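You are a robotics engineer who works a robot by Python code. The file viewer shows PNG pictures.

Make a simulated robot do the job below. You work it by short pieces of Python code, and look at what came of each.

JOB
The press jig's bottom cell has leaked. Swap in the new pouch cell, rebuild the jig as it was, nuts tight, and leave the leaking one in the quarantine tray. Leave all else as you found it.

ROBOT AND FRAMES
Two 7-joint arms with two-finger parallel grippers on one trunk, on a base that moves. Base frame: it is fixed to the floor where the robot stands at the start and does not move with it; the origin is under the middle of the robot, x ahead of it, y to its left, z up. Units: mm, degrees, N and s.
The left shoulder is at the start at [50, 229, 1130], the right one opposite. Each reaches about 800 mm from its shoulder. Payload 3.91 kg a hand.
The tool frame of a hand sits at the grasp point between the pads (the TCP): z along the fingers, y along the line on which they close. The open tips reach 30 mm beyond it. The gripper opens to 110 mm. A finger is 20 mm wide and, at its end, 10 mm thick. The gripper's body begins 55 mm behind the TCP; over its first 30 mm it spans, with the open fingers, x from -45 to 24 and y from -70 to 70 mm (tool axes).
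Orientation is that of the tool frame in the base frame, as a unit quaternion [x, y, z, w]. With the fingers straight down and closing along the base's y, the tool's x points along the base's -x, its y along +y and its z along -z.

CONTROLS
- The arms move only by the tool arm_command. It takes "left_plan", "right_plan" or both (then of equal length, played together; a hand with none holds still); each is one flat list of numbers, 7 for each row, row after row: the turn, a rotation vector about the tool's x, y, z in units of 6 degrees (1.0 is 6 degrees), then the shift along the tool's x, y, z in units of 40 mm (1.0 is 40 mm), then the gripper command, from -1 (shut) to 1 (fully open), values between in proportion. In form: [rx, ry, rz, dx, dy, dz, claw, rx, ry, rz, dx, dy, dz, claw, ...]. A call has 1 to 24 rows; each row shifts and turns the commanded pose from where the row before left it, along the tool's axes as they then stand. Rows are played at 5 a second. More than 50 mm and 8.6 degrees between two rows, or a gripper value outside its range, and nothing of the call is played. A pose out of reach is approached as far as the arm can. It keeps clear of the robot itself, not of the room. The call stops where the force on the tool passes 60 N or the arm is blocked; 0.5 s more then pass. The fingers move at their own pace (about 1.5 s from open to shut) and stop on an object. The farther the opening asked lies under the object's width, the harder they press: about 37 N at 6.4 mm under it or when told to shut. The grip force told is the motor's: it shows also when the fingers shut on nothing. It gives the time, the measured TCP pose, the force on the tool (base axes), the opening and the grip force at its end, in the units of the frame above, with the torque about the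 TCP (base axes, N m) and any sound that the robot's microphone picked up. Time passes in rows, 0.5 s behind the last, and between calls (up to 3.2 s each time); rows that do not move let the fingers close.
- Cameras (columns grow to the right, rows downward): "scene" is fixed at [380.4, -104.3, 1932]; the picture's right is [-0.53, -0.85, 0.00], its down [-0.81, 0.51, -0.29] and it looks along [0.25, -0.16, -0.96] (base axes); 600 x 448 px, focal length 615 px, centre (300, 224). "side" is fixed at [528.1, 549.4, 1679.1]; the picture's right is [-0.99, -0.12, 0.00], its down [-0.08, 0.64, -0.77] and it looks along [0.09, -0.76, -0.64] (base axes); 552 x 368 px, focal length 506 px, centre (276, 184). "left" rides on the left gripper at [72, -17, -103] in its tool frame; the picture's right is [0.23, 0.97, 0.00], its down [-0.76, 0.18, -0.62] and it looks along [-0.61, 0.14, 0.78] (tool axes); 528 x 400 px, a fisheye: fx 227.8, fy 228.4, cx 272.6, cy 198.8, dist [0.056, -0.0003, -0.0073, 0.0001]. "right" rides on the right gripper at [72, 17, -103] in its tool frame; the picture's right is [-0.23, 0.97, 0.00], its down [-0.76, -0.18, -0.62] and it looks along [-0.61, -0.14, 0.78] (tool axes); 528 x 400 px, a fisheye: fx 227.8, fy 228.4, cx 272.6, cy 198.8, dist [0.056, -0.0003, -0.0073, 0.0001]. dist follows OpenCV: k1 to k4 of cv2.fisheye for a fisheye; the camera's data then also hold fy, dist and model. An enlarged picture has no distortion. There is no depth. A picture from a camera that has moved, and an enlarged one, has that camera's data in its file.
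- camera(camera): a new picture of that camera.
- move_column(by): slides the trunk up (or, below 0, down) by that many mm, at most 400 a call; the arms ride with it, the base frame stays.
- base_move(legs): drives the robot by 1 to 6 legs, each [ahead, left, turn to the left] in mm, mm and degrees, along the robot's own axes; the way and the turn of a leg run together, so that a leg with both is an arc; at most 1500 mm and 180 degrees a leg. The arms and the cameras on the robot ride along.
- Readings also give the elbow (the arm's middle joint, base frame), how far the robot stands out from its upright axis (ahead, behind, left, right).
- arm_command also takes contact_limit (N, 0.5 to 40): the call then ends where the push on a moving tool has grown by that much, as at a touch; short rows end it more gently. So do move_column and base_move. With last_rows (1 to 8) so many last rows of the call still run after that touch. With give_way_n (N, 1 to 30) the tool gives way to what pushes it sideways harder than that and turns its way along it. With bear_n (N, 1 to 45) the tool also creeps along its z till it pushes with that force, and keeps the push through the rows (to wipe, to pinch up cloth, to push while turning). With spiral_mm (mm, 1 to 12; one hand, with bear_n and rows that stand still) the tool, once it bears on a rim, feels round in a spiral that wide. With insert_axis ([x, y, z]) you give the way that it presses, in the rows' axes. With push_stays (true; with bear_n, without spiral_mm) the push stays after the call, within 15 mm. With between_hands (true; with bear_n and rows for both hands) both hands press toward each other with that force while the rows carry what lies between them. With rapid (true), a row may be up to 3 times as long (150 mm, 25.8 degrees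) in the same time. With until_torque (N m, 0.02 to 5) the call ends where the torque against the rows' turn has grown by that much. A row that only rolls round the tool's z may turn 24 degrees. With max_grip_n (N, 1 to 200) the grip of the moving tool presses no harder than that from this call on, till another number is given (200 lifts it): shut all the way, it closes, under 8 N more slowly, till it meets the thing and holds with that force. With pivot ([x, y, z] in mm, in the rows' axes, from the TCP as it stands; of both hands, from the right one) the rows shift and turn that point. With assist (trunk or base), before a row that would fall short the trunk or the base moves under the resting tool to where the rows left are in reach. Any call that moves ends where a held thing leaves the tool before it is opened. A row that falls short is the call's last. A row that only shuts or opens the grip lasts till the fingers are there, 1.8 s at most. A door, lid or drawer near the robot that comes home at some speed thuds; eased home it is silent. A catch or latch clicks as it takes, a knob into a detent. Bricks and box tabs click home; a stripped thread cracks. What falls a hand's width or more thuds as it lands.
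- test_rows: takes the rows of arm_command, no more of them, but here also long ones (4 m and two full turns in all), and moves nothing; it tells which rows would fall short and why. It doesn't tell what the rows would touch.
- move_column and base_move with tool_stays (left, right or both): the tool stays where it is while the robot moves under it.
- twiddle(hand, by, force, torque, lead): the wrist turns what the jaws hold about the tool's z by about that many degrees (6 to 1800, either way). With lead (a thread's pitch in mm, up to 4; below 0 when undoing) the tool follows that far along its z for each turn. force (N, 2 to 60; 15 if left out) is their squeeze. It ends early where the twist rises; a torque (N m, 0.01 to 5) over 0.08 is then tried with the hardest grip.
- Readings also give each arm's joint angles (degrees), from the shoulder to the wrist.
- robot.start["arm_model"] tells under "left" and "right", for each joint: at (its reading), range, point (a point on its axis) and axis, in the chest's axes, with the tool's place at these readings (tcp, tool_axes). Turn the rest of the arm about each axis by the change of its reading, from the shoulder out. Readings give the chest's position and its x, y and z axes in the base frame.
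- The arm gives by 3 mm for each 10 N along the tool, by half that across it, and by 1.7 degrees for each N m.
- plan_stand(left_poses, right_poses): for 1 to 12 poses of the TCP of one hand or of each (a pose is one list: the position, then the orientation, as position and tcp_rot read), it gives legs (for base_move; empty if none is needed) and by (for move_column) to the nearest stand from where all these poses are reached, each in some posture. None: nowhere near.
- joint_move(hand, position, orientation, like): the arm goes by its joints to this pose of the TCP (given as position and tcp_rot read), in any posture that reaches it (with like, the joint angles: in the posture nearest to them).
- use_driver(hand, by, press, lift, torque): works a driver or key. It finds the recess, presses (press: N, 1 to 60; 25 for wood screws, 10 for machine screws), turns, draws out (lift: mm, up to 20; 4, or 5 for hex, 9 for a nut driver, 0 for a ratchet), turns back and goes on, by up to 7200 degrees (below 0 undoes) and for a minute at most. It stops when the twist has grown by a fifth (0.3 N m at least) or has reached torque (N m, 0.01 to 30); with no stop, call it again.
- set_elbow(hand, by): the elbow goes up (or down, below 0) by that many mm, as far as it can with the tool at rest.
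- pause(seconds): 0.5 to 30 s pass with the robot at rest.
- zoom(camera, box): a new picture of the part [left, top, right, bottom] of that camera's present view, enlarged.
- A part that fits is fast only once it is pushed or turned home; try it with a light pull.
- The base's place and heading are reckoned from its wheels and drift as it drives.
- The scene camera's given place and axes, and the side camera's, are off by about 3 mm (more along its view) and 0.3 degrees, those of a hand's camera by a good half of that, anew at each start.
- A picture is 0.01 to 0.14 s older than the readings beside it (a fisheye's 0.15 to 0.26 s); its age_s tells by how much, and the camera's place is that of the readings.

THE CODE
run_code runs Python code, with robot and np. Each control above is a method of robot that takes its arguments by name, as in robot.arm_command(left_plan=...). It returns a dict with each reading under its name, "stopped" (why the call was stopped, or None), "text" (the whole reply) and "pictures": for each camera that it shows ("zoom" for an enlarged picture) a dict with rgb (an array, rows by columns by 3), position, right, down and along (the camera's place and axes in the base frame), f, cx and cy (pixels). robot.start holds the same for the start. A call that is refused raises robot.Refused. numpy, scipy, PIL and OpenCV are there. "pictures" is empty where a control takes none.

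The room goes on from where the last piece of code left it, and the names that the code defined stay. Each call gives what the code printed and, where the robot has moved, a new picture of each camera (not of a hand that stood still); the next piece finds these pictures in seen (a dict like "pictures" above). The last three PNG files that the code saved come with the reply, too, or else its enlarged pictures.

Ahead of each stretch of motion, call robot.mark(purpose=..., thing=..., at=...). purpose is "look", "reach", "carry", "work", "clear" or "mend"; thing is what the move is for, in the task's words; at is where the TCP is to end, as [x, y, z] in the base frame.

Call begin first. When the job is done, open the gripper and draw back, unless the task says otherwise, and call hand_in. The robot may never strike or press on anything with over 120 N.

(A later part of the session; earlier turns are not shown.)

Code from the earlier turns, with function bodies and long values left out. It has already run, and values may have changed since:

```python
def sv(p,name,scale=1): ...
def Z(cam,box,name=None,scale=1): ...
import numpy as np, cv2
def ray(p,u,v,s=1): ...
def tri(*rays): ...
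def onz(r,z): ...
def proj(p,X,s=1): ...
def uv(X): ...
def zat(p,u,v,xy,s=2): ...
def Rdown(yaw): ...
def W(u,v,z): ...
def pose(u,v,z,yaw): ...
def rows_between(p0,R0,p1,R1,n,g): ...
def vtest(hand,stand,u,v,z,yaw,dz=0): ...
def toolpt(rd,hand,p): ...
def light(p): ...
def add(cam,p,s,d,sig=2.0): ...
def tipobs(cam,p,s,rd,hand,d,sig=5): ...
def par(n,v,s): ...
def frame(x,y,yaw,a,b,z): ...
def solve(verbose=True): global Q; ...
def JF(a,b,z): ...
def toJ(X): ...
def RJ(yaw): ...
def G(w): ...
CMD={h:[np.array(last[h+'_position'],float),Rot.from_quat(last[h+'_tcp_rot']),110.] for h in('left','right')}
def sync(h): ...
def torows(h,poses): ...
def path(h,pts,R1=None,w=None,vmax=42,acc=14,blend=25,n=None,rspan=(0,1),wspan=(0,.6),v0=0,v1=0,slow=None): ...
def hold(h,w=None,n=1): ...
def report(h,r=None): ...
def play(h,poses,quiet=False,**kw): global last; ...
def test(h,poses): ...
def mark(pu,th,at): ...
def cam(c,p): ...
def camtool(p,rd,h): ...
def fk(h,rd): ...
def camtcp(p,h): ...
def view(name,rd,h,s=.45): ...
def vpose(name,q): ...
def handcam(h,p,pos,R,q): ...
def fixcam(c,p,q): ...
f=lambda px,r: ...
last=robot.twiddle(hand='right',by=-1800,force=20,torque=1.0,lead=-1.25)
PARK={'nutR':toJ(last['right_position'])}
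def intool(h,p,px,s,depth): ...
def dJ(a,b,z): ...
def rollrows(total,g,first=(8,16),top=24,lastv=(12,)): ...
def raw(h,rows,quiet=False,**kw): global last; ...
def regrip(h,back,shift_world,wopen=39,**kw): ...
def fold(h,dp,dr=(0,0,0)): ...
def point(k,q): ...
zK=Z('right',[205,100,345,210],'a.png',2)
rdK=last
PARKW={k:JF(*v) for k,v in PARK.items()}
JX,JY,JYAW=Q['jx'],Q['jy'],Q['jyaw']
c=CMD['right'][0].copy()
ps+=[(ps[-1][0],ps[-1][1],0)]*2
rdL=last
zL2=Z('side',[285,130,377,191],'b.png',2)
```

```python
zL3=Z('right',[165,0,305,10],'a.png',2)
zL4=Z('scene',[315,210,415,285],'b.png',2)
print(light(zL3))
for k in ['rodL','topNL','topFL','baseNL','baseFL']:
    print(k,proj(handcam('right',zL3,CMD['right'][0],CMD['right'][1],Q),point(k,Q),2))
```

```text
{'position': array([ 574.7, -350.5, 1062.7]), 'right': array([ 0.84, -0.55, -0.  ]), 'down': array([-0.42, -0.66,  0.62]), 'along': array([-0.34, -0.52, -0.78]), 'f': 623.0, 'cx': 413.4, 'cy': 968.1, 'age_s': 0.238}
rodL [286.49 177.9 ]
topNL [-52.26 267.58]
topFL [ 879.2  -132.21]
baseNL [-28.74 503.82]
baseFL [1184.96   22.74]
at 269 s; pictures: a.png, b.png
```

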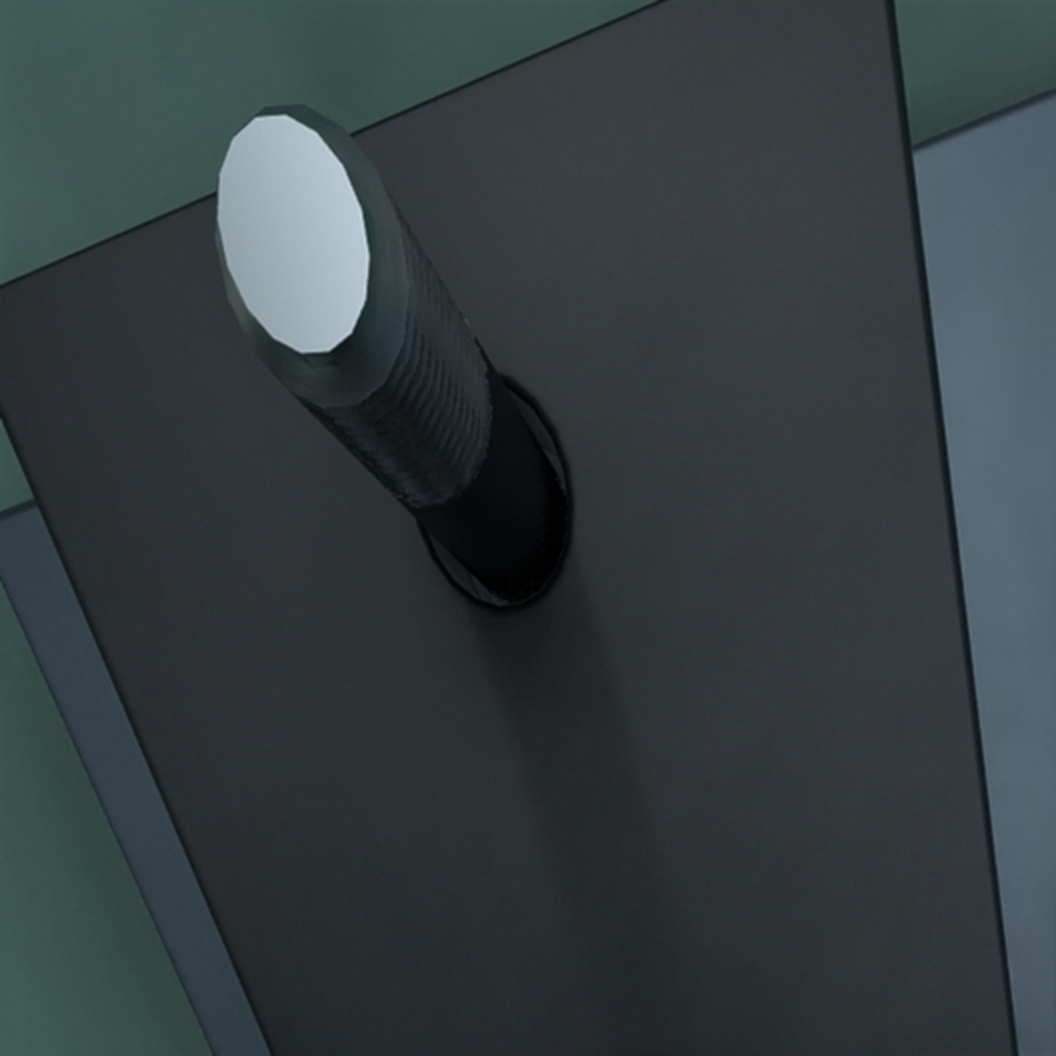

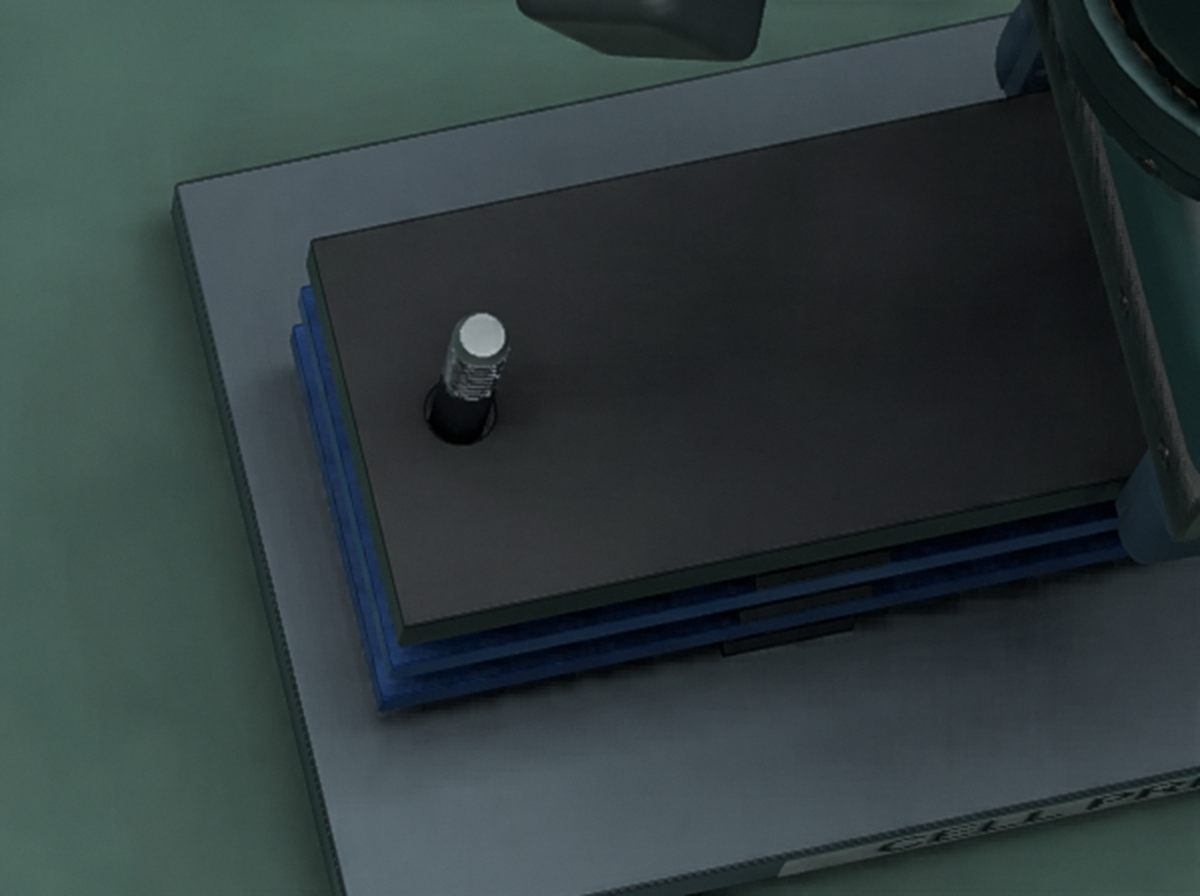

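```python
view('L',rdL,'right',1.2)
add('L',zL3,2,{'rodL':(294,232)},4)
add('L',zL3,2,{('j',0,100.1,64.3):(495,488)},8)
add('scene',zL4,2,{'rodL':(483,335),'baseFL':(176,185),'topFL':(313,241),'topNL':(402,627)},2)
add('side',zL2,2,{'rodL':(243,560),('vt','L',1,-1):(557,542)},2.5)
solve(False);print('L',toJ(vpose('L',Q)[0]),toJ(point('rodL',Q)),toJ(point('rodR',Q)))
fold('right',(0,1.3,-.3))
c=CMD['right'][0].copy();GRIP={'top':(c.copy(),CMD['right'][1])}
for a in (110,20,-70): print(test('right',path('right',[c+[0,0,80],JF(a,-265,1040),JF(a,-265,891)])))
mark('carry','top plate',JF(110,-265,891))
play('right',path('right',[c+[0,0,62]],vmax=11,acc=4))
```

```text
L [ -0.1    1.45 958.58] [  0.03 100.1  977.25] [   0.01 -100.    977.25]
every row is in reach
every row is in reach
every row is in reach
[right t=270.8] J=[  -0.7    0.6 1021. ] meas-cmd=[-0.7 -0.7  0.5] drot=[-0.09  0.07 -0.17] F=[ 0.1  1.1 -4.5] T=[-0.    0.01  0.04] w=57.6 gf=37.3 stop=None
    right joints allow a turn about the tool's z of: [220.0, -170.0]
at 271 s; pictures: scene, right, side
```

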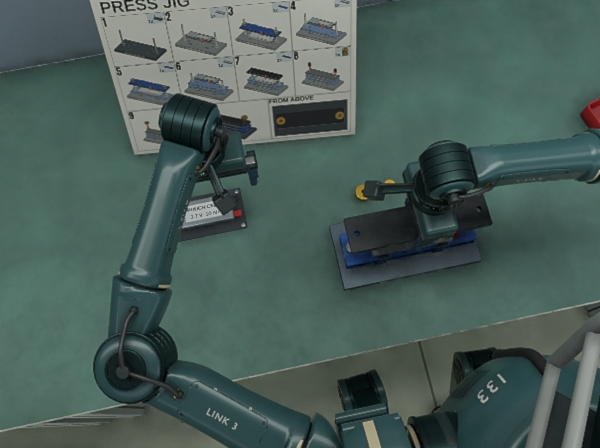

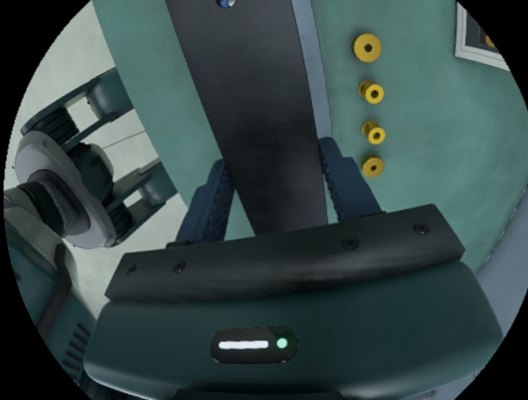

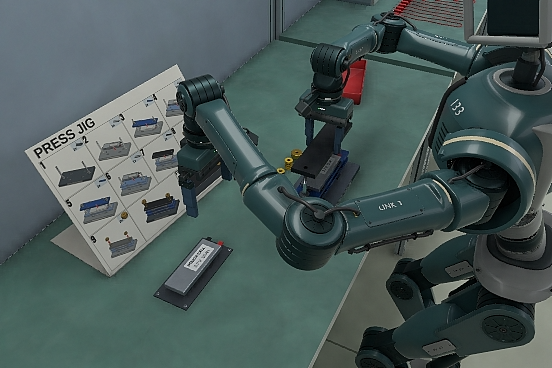

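```python
REF={}
def snap(tag):
    REF[tag]={'rd':last,'cmd':(CMD['right'][0].copy(),CMD['right'][1]),
     'hand':Z('right',[165,0,305,10],'a.png',2),
     'sceneL':Z('scene',[320,195,420,270],'b.png',2),'sceneR':Z('scene',[420,175,520,250],'c.png',2),
     'side':Z('side',[275,130,367,191])}
snap('top_up')
```

```text
at 271 s; pictures: a.png, b.png, c.png
```

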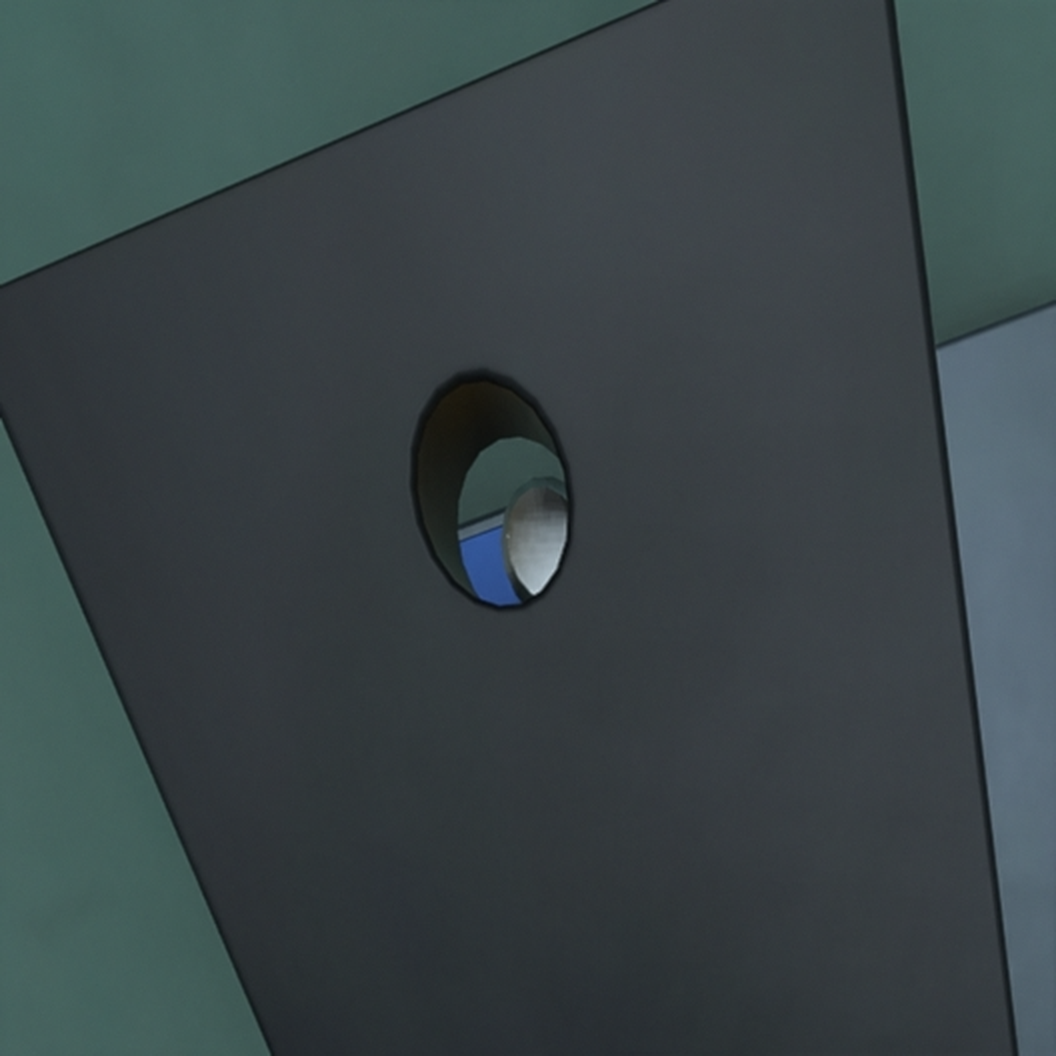

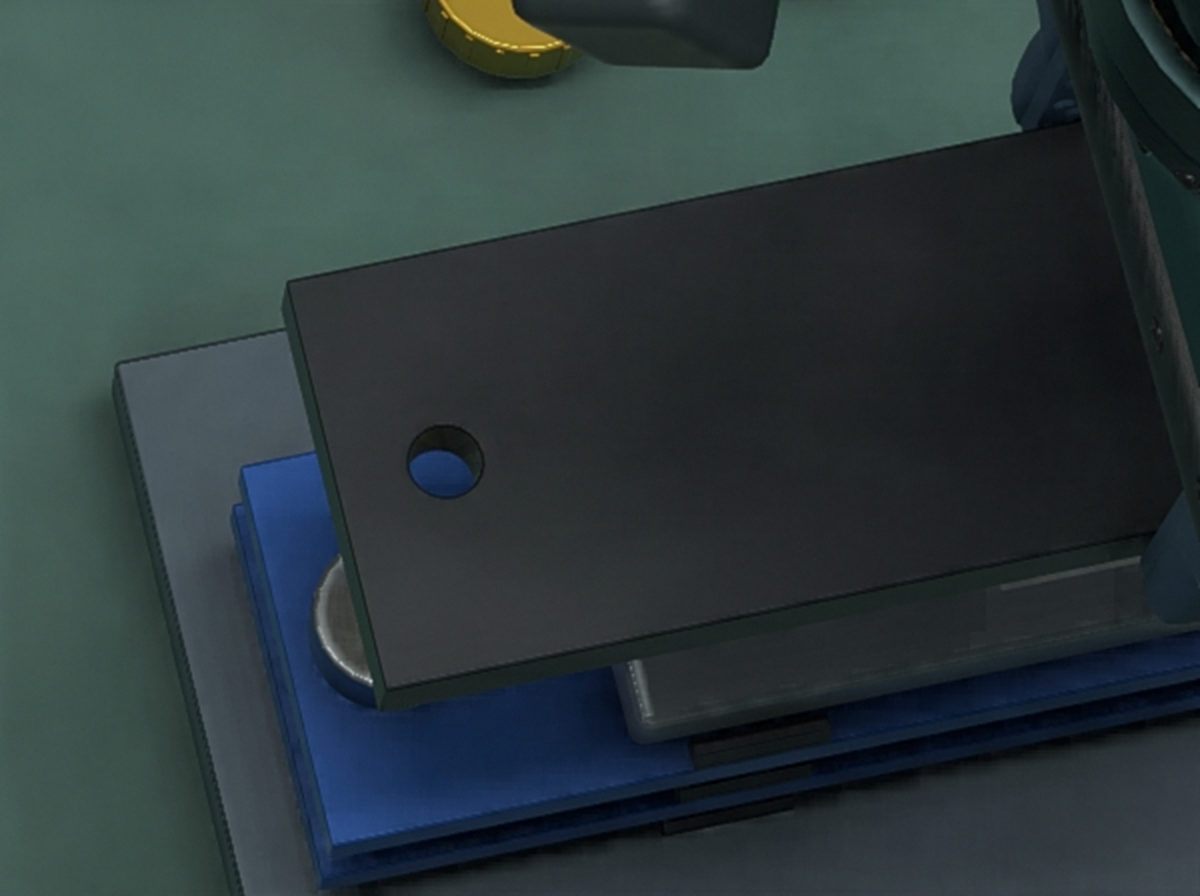

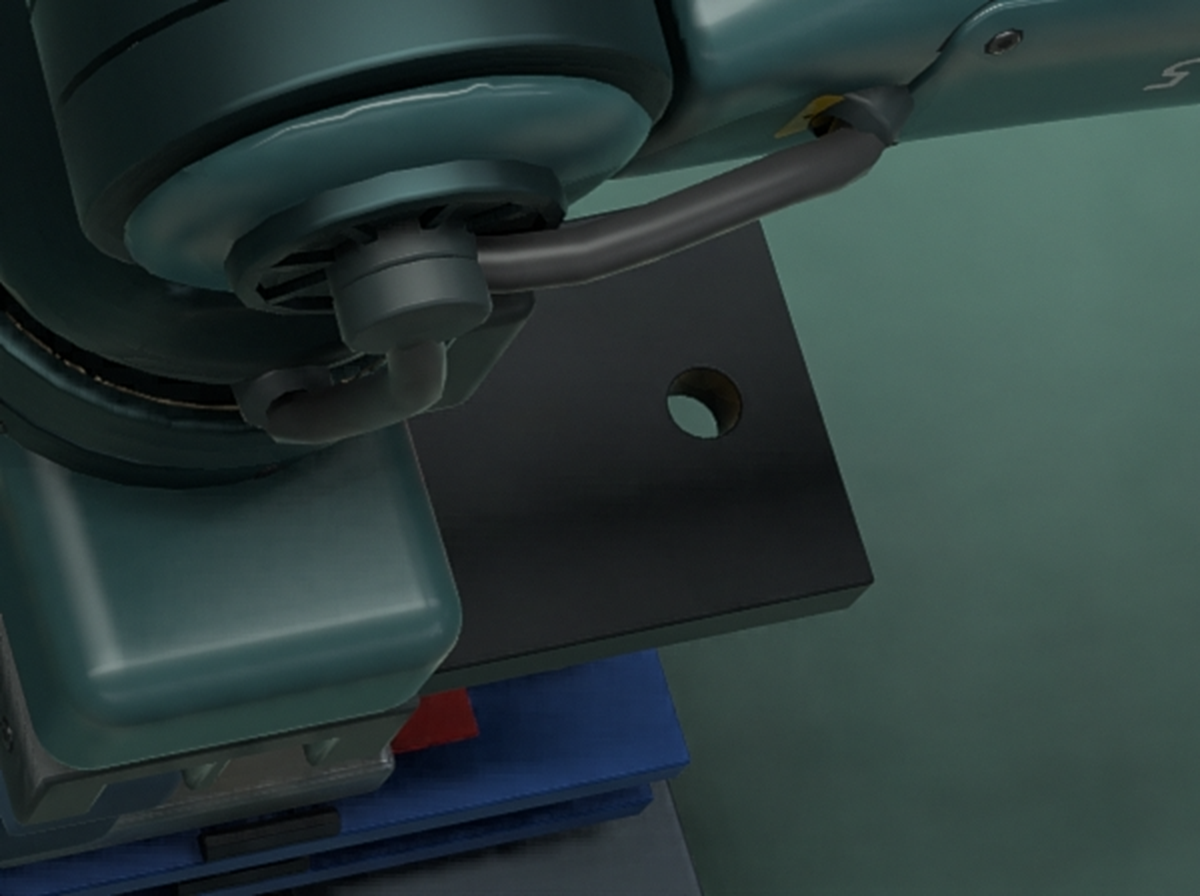

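```python
c=CMD['right'][0].copy()
ps=path('right',[c+[0,0,14],JF(110,-265,1035),JF(110,-265,896)],blend=[12,70],vmax=42,acc=10)
mark('carry','top plate',JF(110,-265,891.5))
play('right',ps)
play('right',path('right',[JF(110,-265,886)],vmax=2,acc=2),contact_limit=5)
PARKW['top']=np.array(last['right_position'])
```

```text
[right t=274.8] J=[ 108.7 -267.3  895. ] meas-cmd=[-1.3 -2.3 -1. ] drot=[-0.19  0.13 -0.17] F=[-0.5  0.6 -3.6] T=[-0.    0.01  0.01] w=57.6 gf=36.9 stop=None
    right joints allow a turn about the tool's z of: [210.0, -130.0]
[right t=276.6] J=[ 108.7 -266.6  889.4] meas-cmd=[-1.3 -1.6  3.4] drot=[-0.09  0.07 -0.17] F=[-0.7 -0.6 -2.3] T=[ 0.05 -0.06  0.01] w=57.6 gf=36.8 stop=stopped in row 6 (right hand): the force on the tool changed by as much as was asked; the commanded pose now lies on the row's line, as far along as the tool got
    right joints allow a turn about the tool's z of: [210.0, -130.0] | stopped in row 6 (right hand): the force on the tool changed by as much as was asked; the commanded pose now lies on the row's line, as far along as the tool got
at 277 s; pictures: scene, right, side
```

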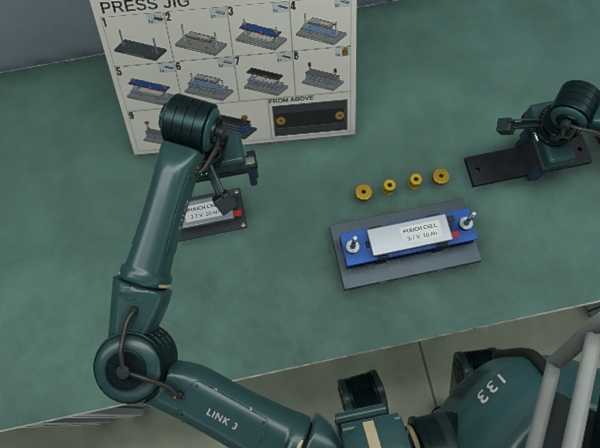

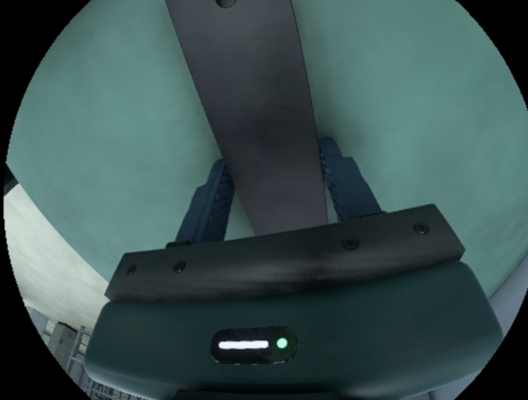

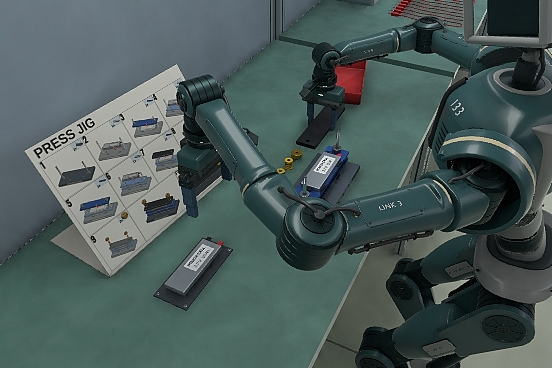

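```python
zM1=Z('scene',[335,190,490,290],'a.png',2)
zM2=Z('side',[280,135,375,200],'b.png',2)
zM3=Z('right',[165,0,305,10],'c.png',1)
```

```text
at 277 s; pictures: a.png, b.png, c.png
```

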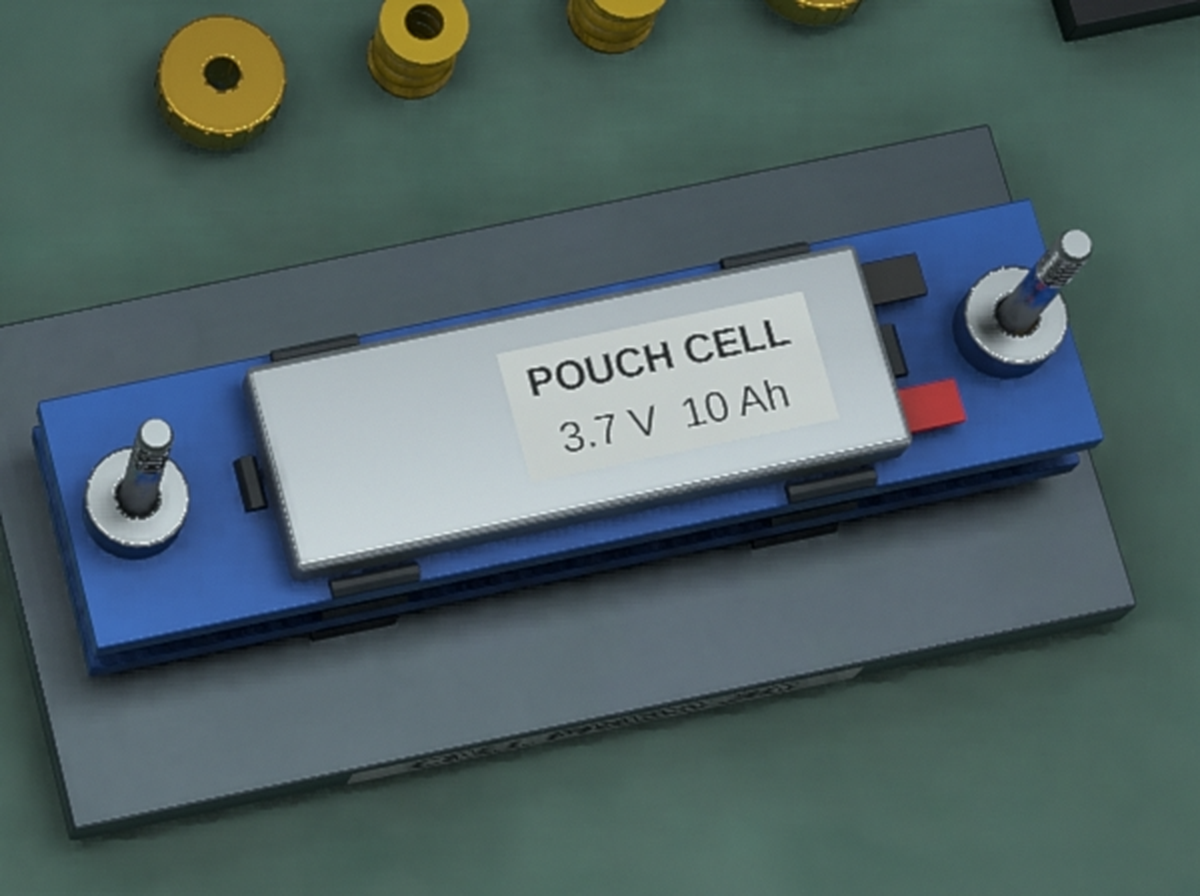

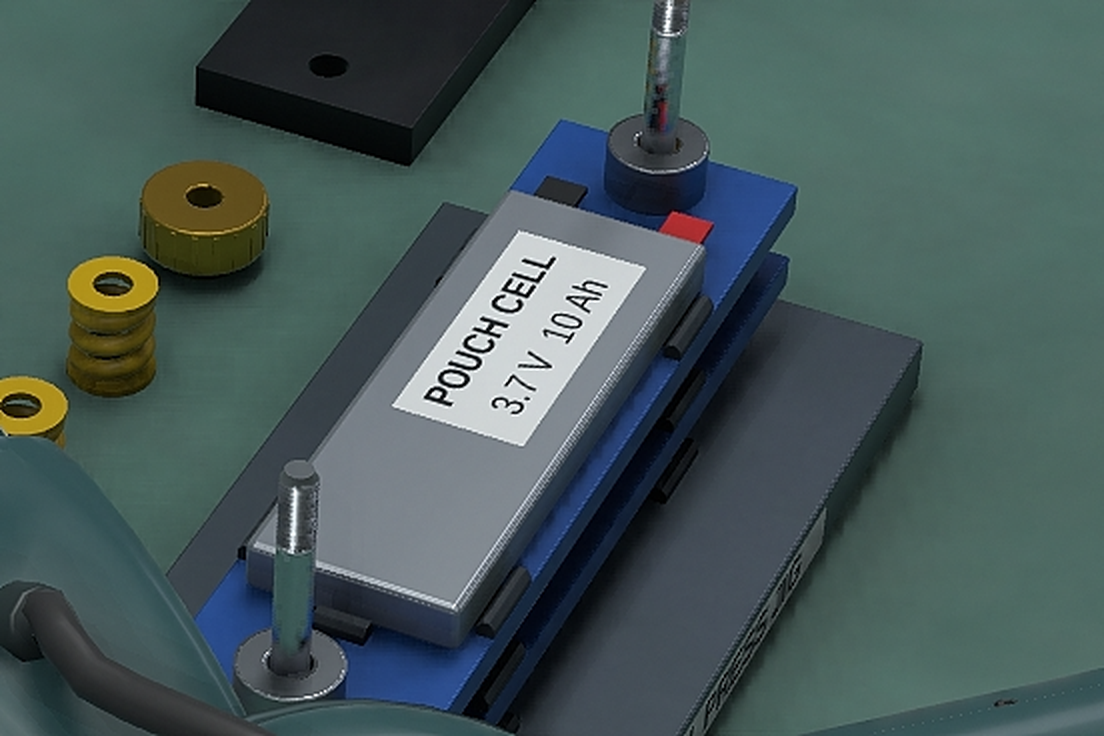

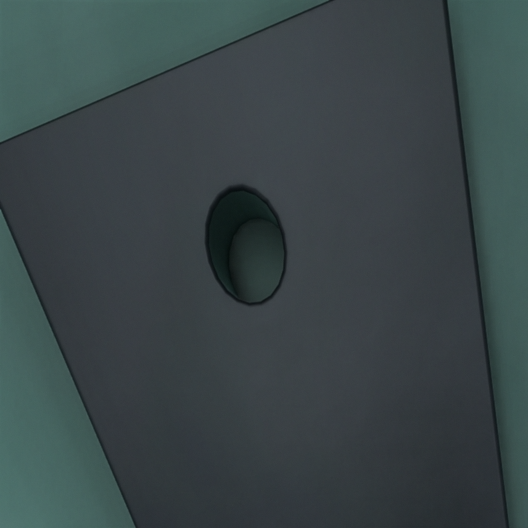

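```python
def T2(p1,a,p2,b,s=2):
    X,e=tri(ray(cam('scene',p1),*a,s),ray(cam('side',p2),*b,s));return toJ(X),round(e,2)
for n,a,b in [('blueNR',(1102,440),(798,186)),('blueFR',(1029,199),(561,120)),('baseNR',(1135,604),(922,342)),('baseFR',(989,125),(443,203)),('rodL',(155,434),(299,469)),
 ('lab3',(838,418),(645,267)),('lab4',(805,292),(519,231)),('lab1',(497,354),(392,406)),('red1',(955,379),(673,211)),('red2',(966,421),(713,222)),('cNL',(300,567),(457,607)),('cFL',(250,373),(250,545)),('bossR',(1017,315),(658,143)),('bossL',(137,497),(291,662)),('nutR',(813,-40),(204,195))]:
    print(n,*T2(zM1,a,zM2,b))
cs=cam('scene',zM1)
for n,px,z in [('ribNL a',(331,583),918),('ribNL b',(417,565),918),('ribNR a',(788,486),918),('ribNR b',(874,470),918),('ribFL',(272,348),918),('ribFL2',(358,335),918),('ribL',(243,460),918),('ribL2',(256,508),918),('ribR',(888,325),918),('blueNL',(98,650),915),('blueFL',(38,402),915)]:
    print(n,toJ(onz(ray(cs,*px,2),z)))
cs=cam('side',zM2)
print('blue thickness',zat(cs,798,186,JF(-29,-115,0)),zat(cs,794,215,JF(-29,-115,0)),zat(cs,789,258,JF(-29,-115,0)),zat(cs,786,286,JF(-29,-115,0)))
X=onz(ray(cs,412,128,2),872);print('parked top',toJ(X),zat(cs,409,166,X))
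```

```text
blueNR [ -29.08 -114.05  916.08] 0.04
blueFR [  28.83 -114.66  915.33] 0.0
baseNR [ -59.36 -124.31  875.17] 0.1
baseFR [  59.93 -124.81  874.71] 0.3
rodL [  0.08 100.34 977.57] 0.07
lab3 [-14.73 -54.6  928.13] 0.08
lab4 [ 15.24 -55.74 927.05] 0.22
lab1 [ 15.15  14.87 927.75] 0.01
red1 [-10.14 -84.09 922.42] 0.07
red2 [-19.95 -83.54 922.96] 0.21
cNL [-22.9   69.14 927.57] 0.04
cFL [ 22.9   69.14 926.6 ] 0.31
bossR [   0.1  -100.06  927.45] 0.12
bossL [ -0.12 100.27 927.88] 0.03
nutR [107.24 -93.35 881.63] 0.98
ribNL a [-25.64  61.73 918.  ]
ribNL b [-25.62  42.23 918.  ]
ribNR a [-25.24 -42.46 918.  ]
ribNR b [-25.66 -62.07 918.  ]
ribFL [ 29.54  61.43 918.  ]
ribFL2 [ 28.49  41.92 918.  ]
ribL [  5.67  73.95 918.  ]
ribL2 [ -5.63  73.77 918.  ]
ribR [  6.07 -74.43 918.  ]
blueNL [-29.04 114.93 915.  ]
blueFL [ 29.01 114.99 915.  ]
blue thickness 915.4146040655605 907.2712825106207 895.1024299727001 887.1075053929482
parked top [  80.37 -153.15  872.  ] 860.6646752648329
at 277 s; pictures: none, as the robot has not moved
```

```python
PARKC={'top':(CMD['right'][0].copy(),CMD['right'][1])}
CMD['right'][0][2]=890.6;PARKC['top'][0][2]=890.6
ps=hold('right',74,1);CMD['right'][2]=74
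c=CMD['right'][0].copy()
ps+=path('right',[[c[0],c[1],1035],JF(0.2,0,1035),JF(0.2,0,938.2)],RJ(-90+.15),blend=[80,50],vmax=45,acc=12,slow=(0,30,14))
ps+=[(ps[-1][0],ps[-1][1],0)]*2
print(len(ps), [toJ(p[0]).round().tolist() for p in ps])
mark('reach','upper blue plate with its cell',ps[-1][0])
play('right',ps,max_grip_n=200)
zN=Z('right',[165,0,305,10],'a.png',2);rdN=last
zN2=Z('side',[285,130,377,191],'b.png',2)
```

```text
22 [[110.0, -265.0, 891.0], [110.0, -265.0, 897.0], [110.0, -265.0, 915.0], [110.0, -265.0, 945.0], [109.0, -264.0, 976.0], [107.0, -257.0, 1000.0], [101.0, -243.0, 1018.0], [93.0, -225.0, 1029.0], [83.0, -201.0, 1035.0], [71.0, -170.0, 1035.0], [54.0, -130.0, 1035.0], [37.0, -89.0, 1035.0], [22.0, -52.0, 1035.0], [11.0, -26.0, 1032.0], [4.0, -9.0, 1019.0], [0.0, -1.0, 996.0], [0.0, -0.0, 973.0], [0.0, -0.0, 958.0], [0.0, -0.0, 945.0], [0.0, -0.0, 938.0], [0.0, -0.0, 938.0], [0.0, -0.0, 938.0]]
[right t=282.1] J=[ -0.2   0.4 936. ] meas-cmd=[-0.4  0.4 -2.2] drot=[-0.19  0.13 -0.32] F=[-0.7 -0.  -0.5] T=[-0.01 -0.03  0.01] w=57.5 gf=36.5 stop=None
    right joints allow a turn about the tool's z of: [170.0, -170.0]
at 282 s; pictures: scene, right, side, a.png, b.png
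```

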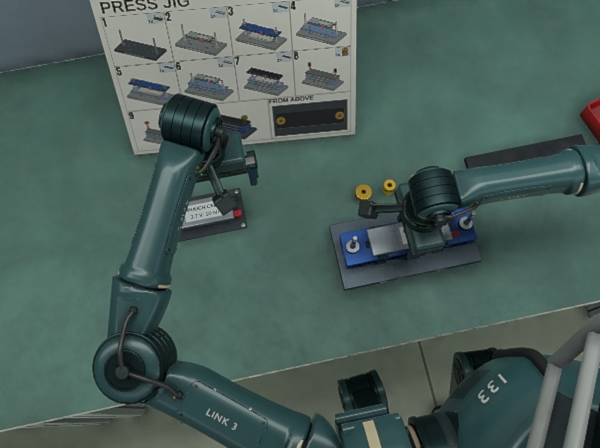

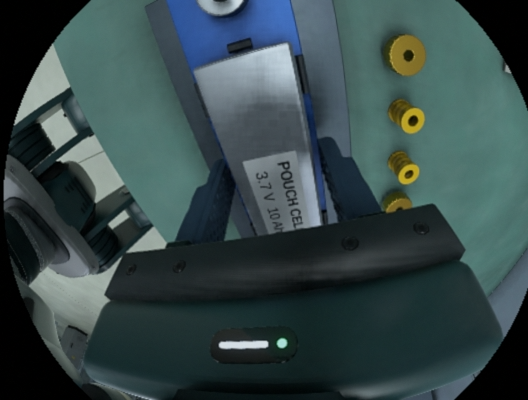

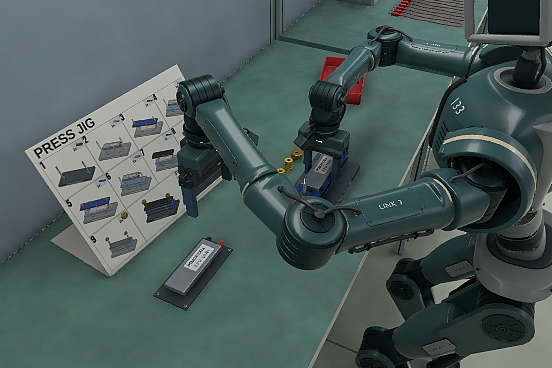

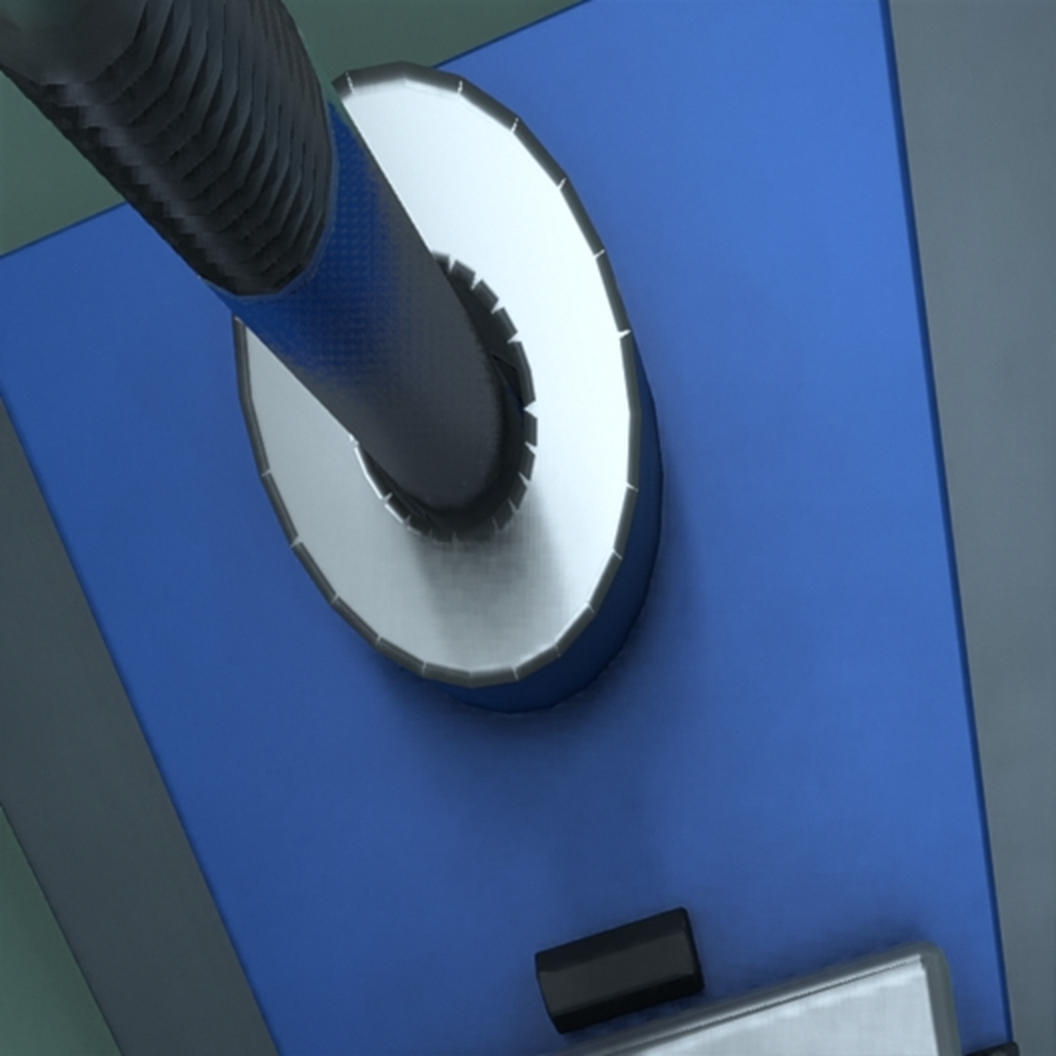

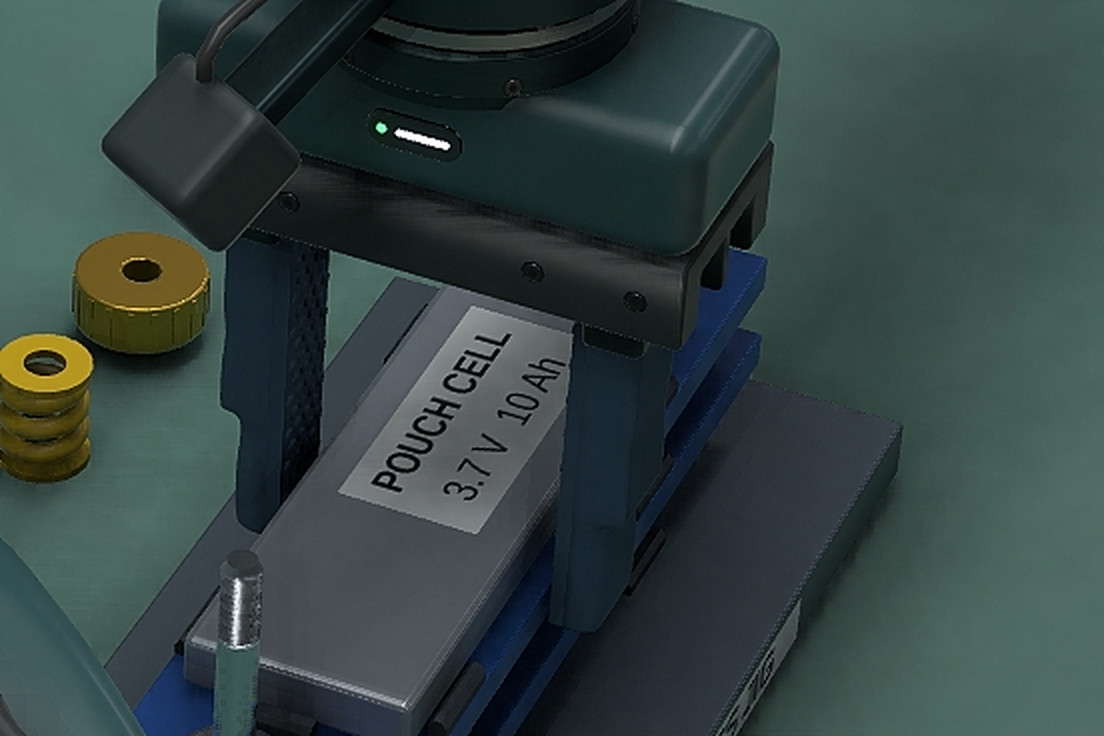

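```python
view('N',rdN,'right',1.0)
add('side',zN2,2,{('vt','N',1,-1):(550,625)},2.5)
add('N',zN,2,{('j',0,100.1,52.5):(445,395)},10)
solve(False);print('N',toJ(vpose('N',Q)[0]))
fold('right',(0,0.2,-1.2))
c=CMD['right'][0].copy();GRIP['b2']=(c.copy(),CMD['right'][1])
mark('carry','upper blue plate with its cell',JF(20,-265,890))
play('right',path('right',[c+[0,0,82]],vmax=11,acc=4))
```

```text
N [ -0.08  -0.08 936.16]
[right t=284.4] J=[   0.3   -1.4 1019.5] meas-cmd=[ 0.1 -1.6  0.5] drot=[-0.19  0.13 -0.32] F=[-0.4  0.4 -4.6] T=[-0.    0.03  0.  ] w=57.5 gf=36.6 stop=None
    right joints allow a turn about the tool's z of: [220.0, -170.0]
at 284 s; pictures: scene, right, side
```

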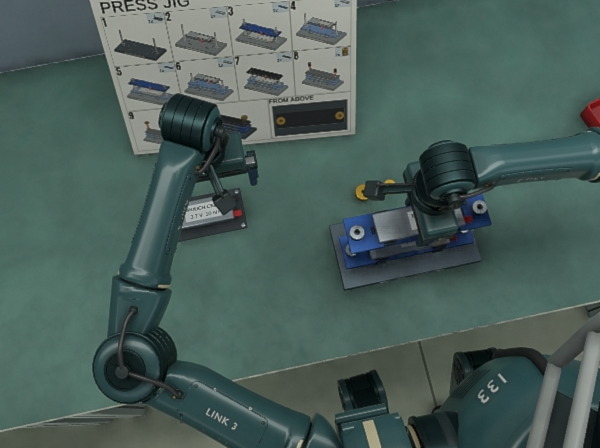

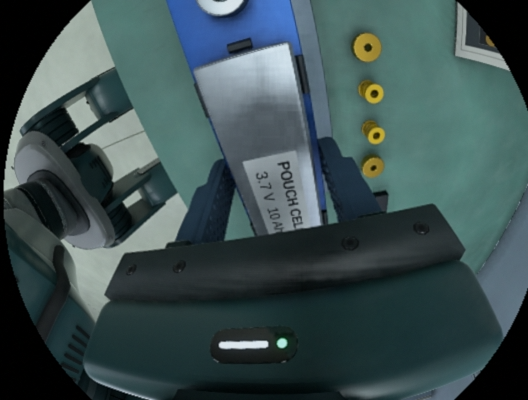

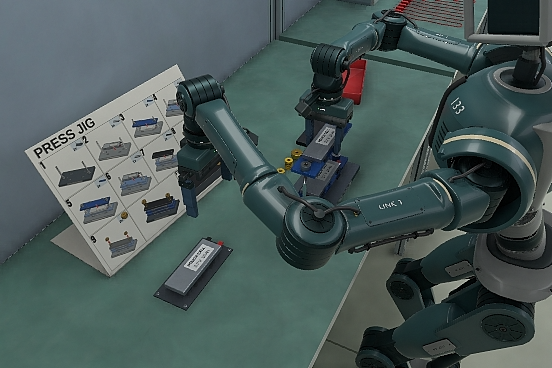

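```python
snap('b2_up')
c=CMD['right'][0].copy()
ps=path('right',[c+[0,0,14],JF(18,-265,1033),JF(18,-265,895)],blend=[12,38],vmax=40,acc=9)
print([toJ(p[0]).round().tolist() for p in ps])
mark('carry','upper blue plate with its cell',JF(18,-265,890))
play('right',ps)
play('right',path('right',[JF(18,-265,885)],vmax=2,acc=2),contact_limit=4)
PARKW['b2']=np.array(last['right_position']);PARKC['b2']=(CMD['right'][0].copy(),CMD['right'][1])
```

```text
[[0.0, -0.0, 1024.0], [1.0, -7.0, 1032.0], [2.0, -24.0, 1033.0], [4.0, -50.0, 1033.0], [6.0, -85.0, 1033.0], [9.0, -124.0, 1033.0], [11.0, -164.0, 1033.0], [14.0, -200.0, 1033.0], [16.0, -228.0, 1033.0], [17.0, -248.0, 1029.0], [18.0, -261.0, 1016.0], [18.0, -265.0, 995.0], [18.0, -265.0, 967.0], [18.0, -265.0, 936.0], [18.0, -265.0, 914.0], [18.0, -265.0, 900.0], [18.0, -265.0, 895.0]]
[right t=288.3] J=[  18.5 -268.1  896.8] meas-cmd=[ 0.5 -3.1  1.8] drot=[-0.09  0.07 -0.32] F=[ 0.3  0.6 -5.4] T=[-0.01 -0.03 -0.01] w=57.5 gf=36.5 stop=None
    right joints allow a turn about the tool's z of: [200.0, -140.0]
[right t=289.9] J=[  16.5 -267.2  890. ] meas-cmd=[-1.5 -2.2  5. ] drot=[-0.28  0.2  -0.32] F=[-0.1  0.1 -5.3] T=[-0.04 -0.    0.01] w=57.5 gf=36.7 stop=stopped in row 6 (right hand): the force on the tool changed by as much as was asked; the commanded pose now lies on the row's line, as far along as the tool got
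    right joints allow a turn about the tool's z of: [200.0, -140.0] | stopped in row 6 (right hand): the force on the tool changed by as much as was asked; the commanded pose now lies on the row's line, as far along as the tool got
at 290 s; pictures: scene, right, side, a.png, b.png, c.png
```

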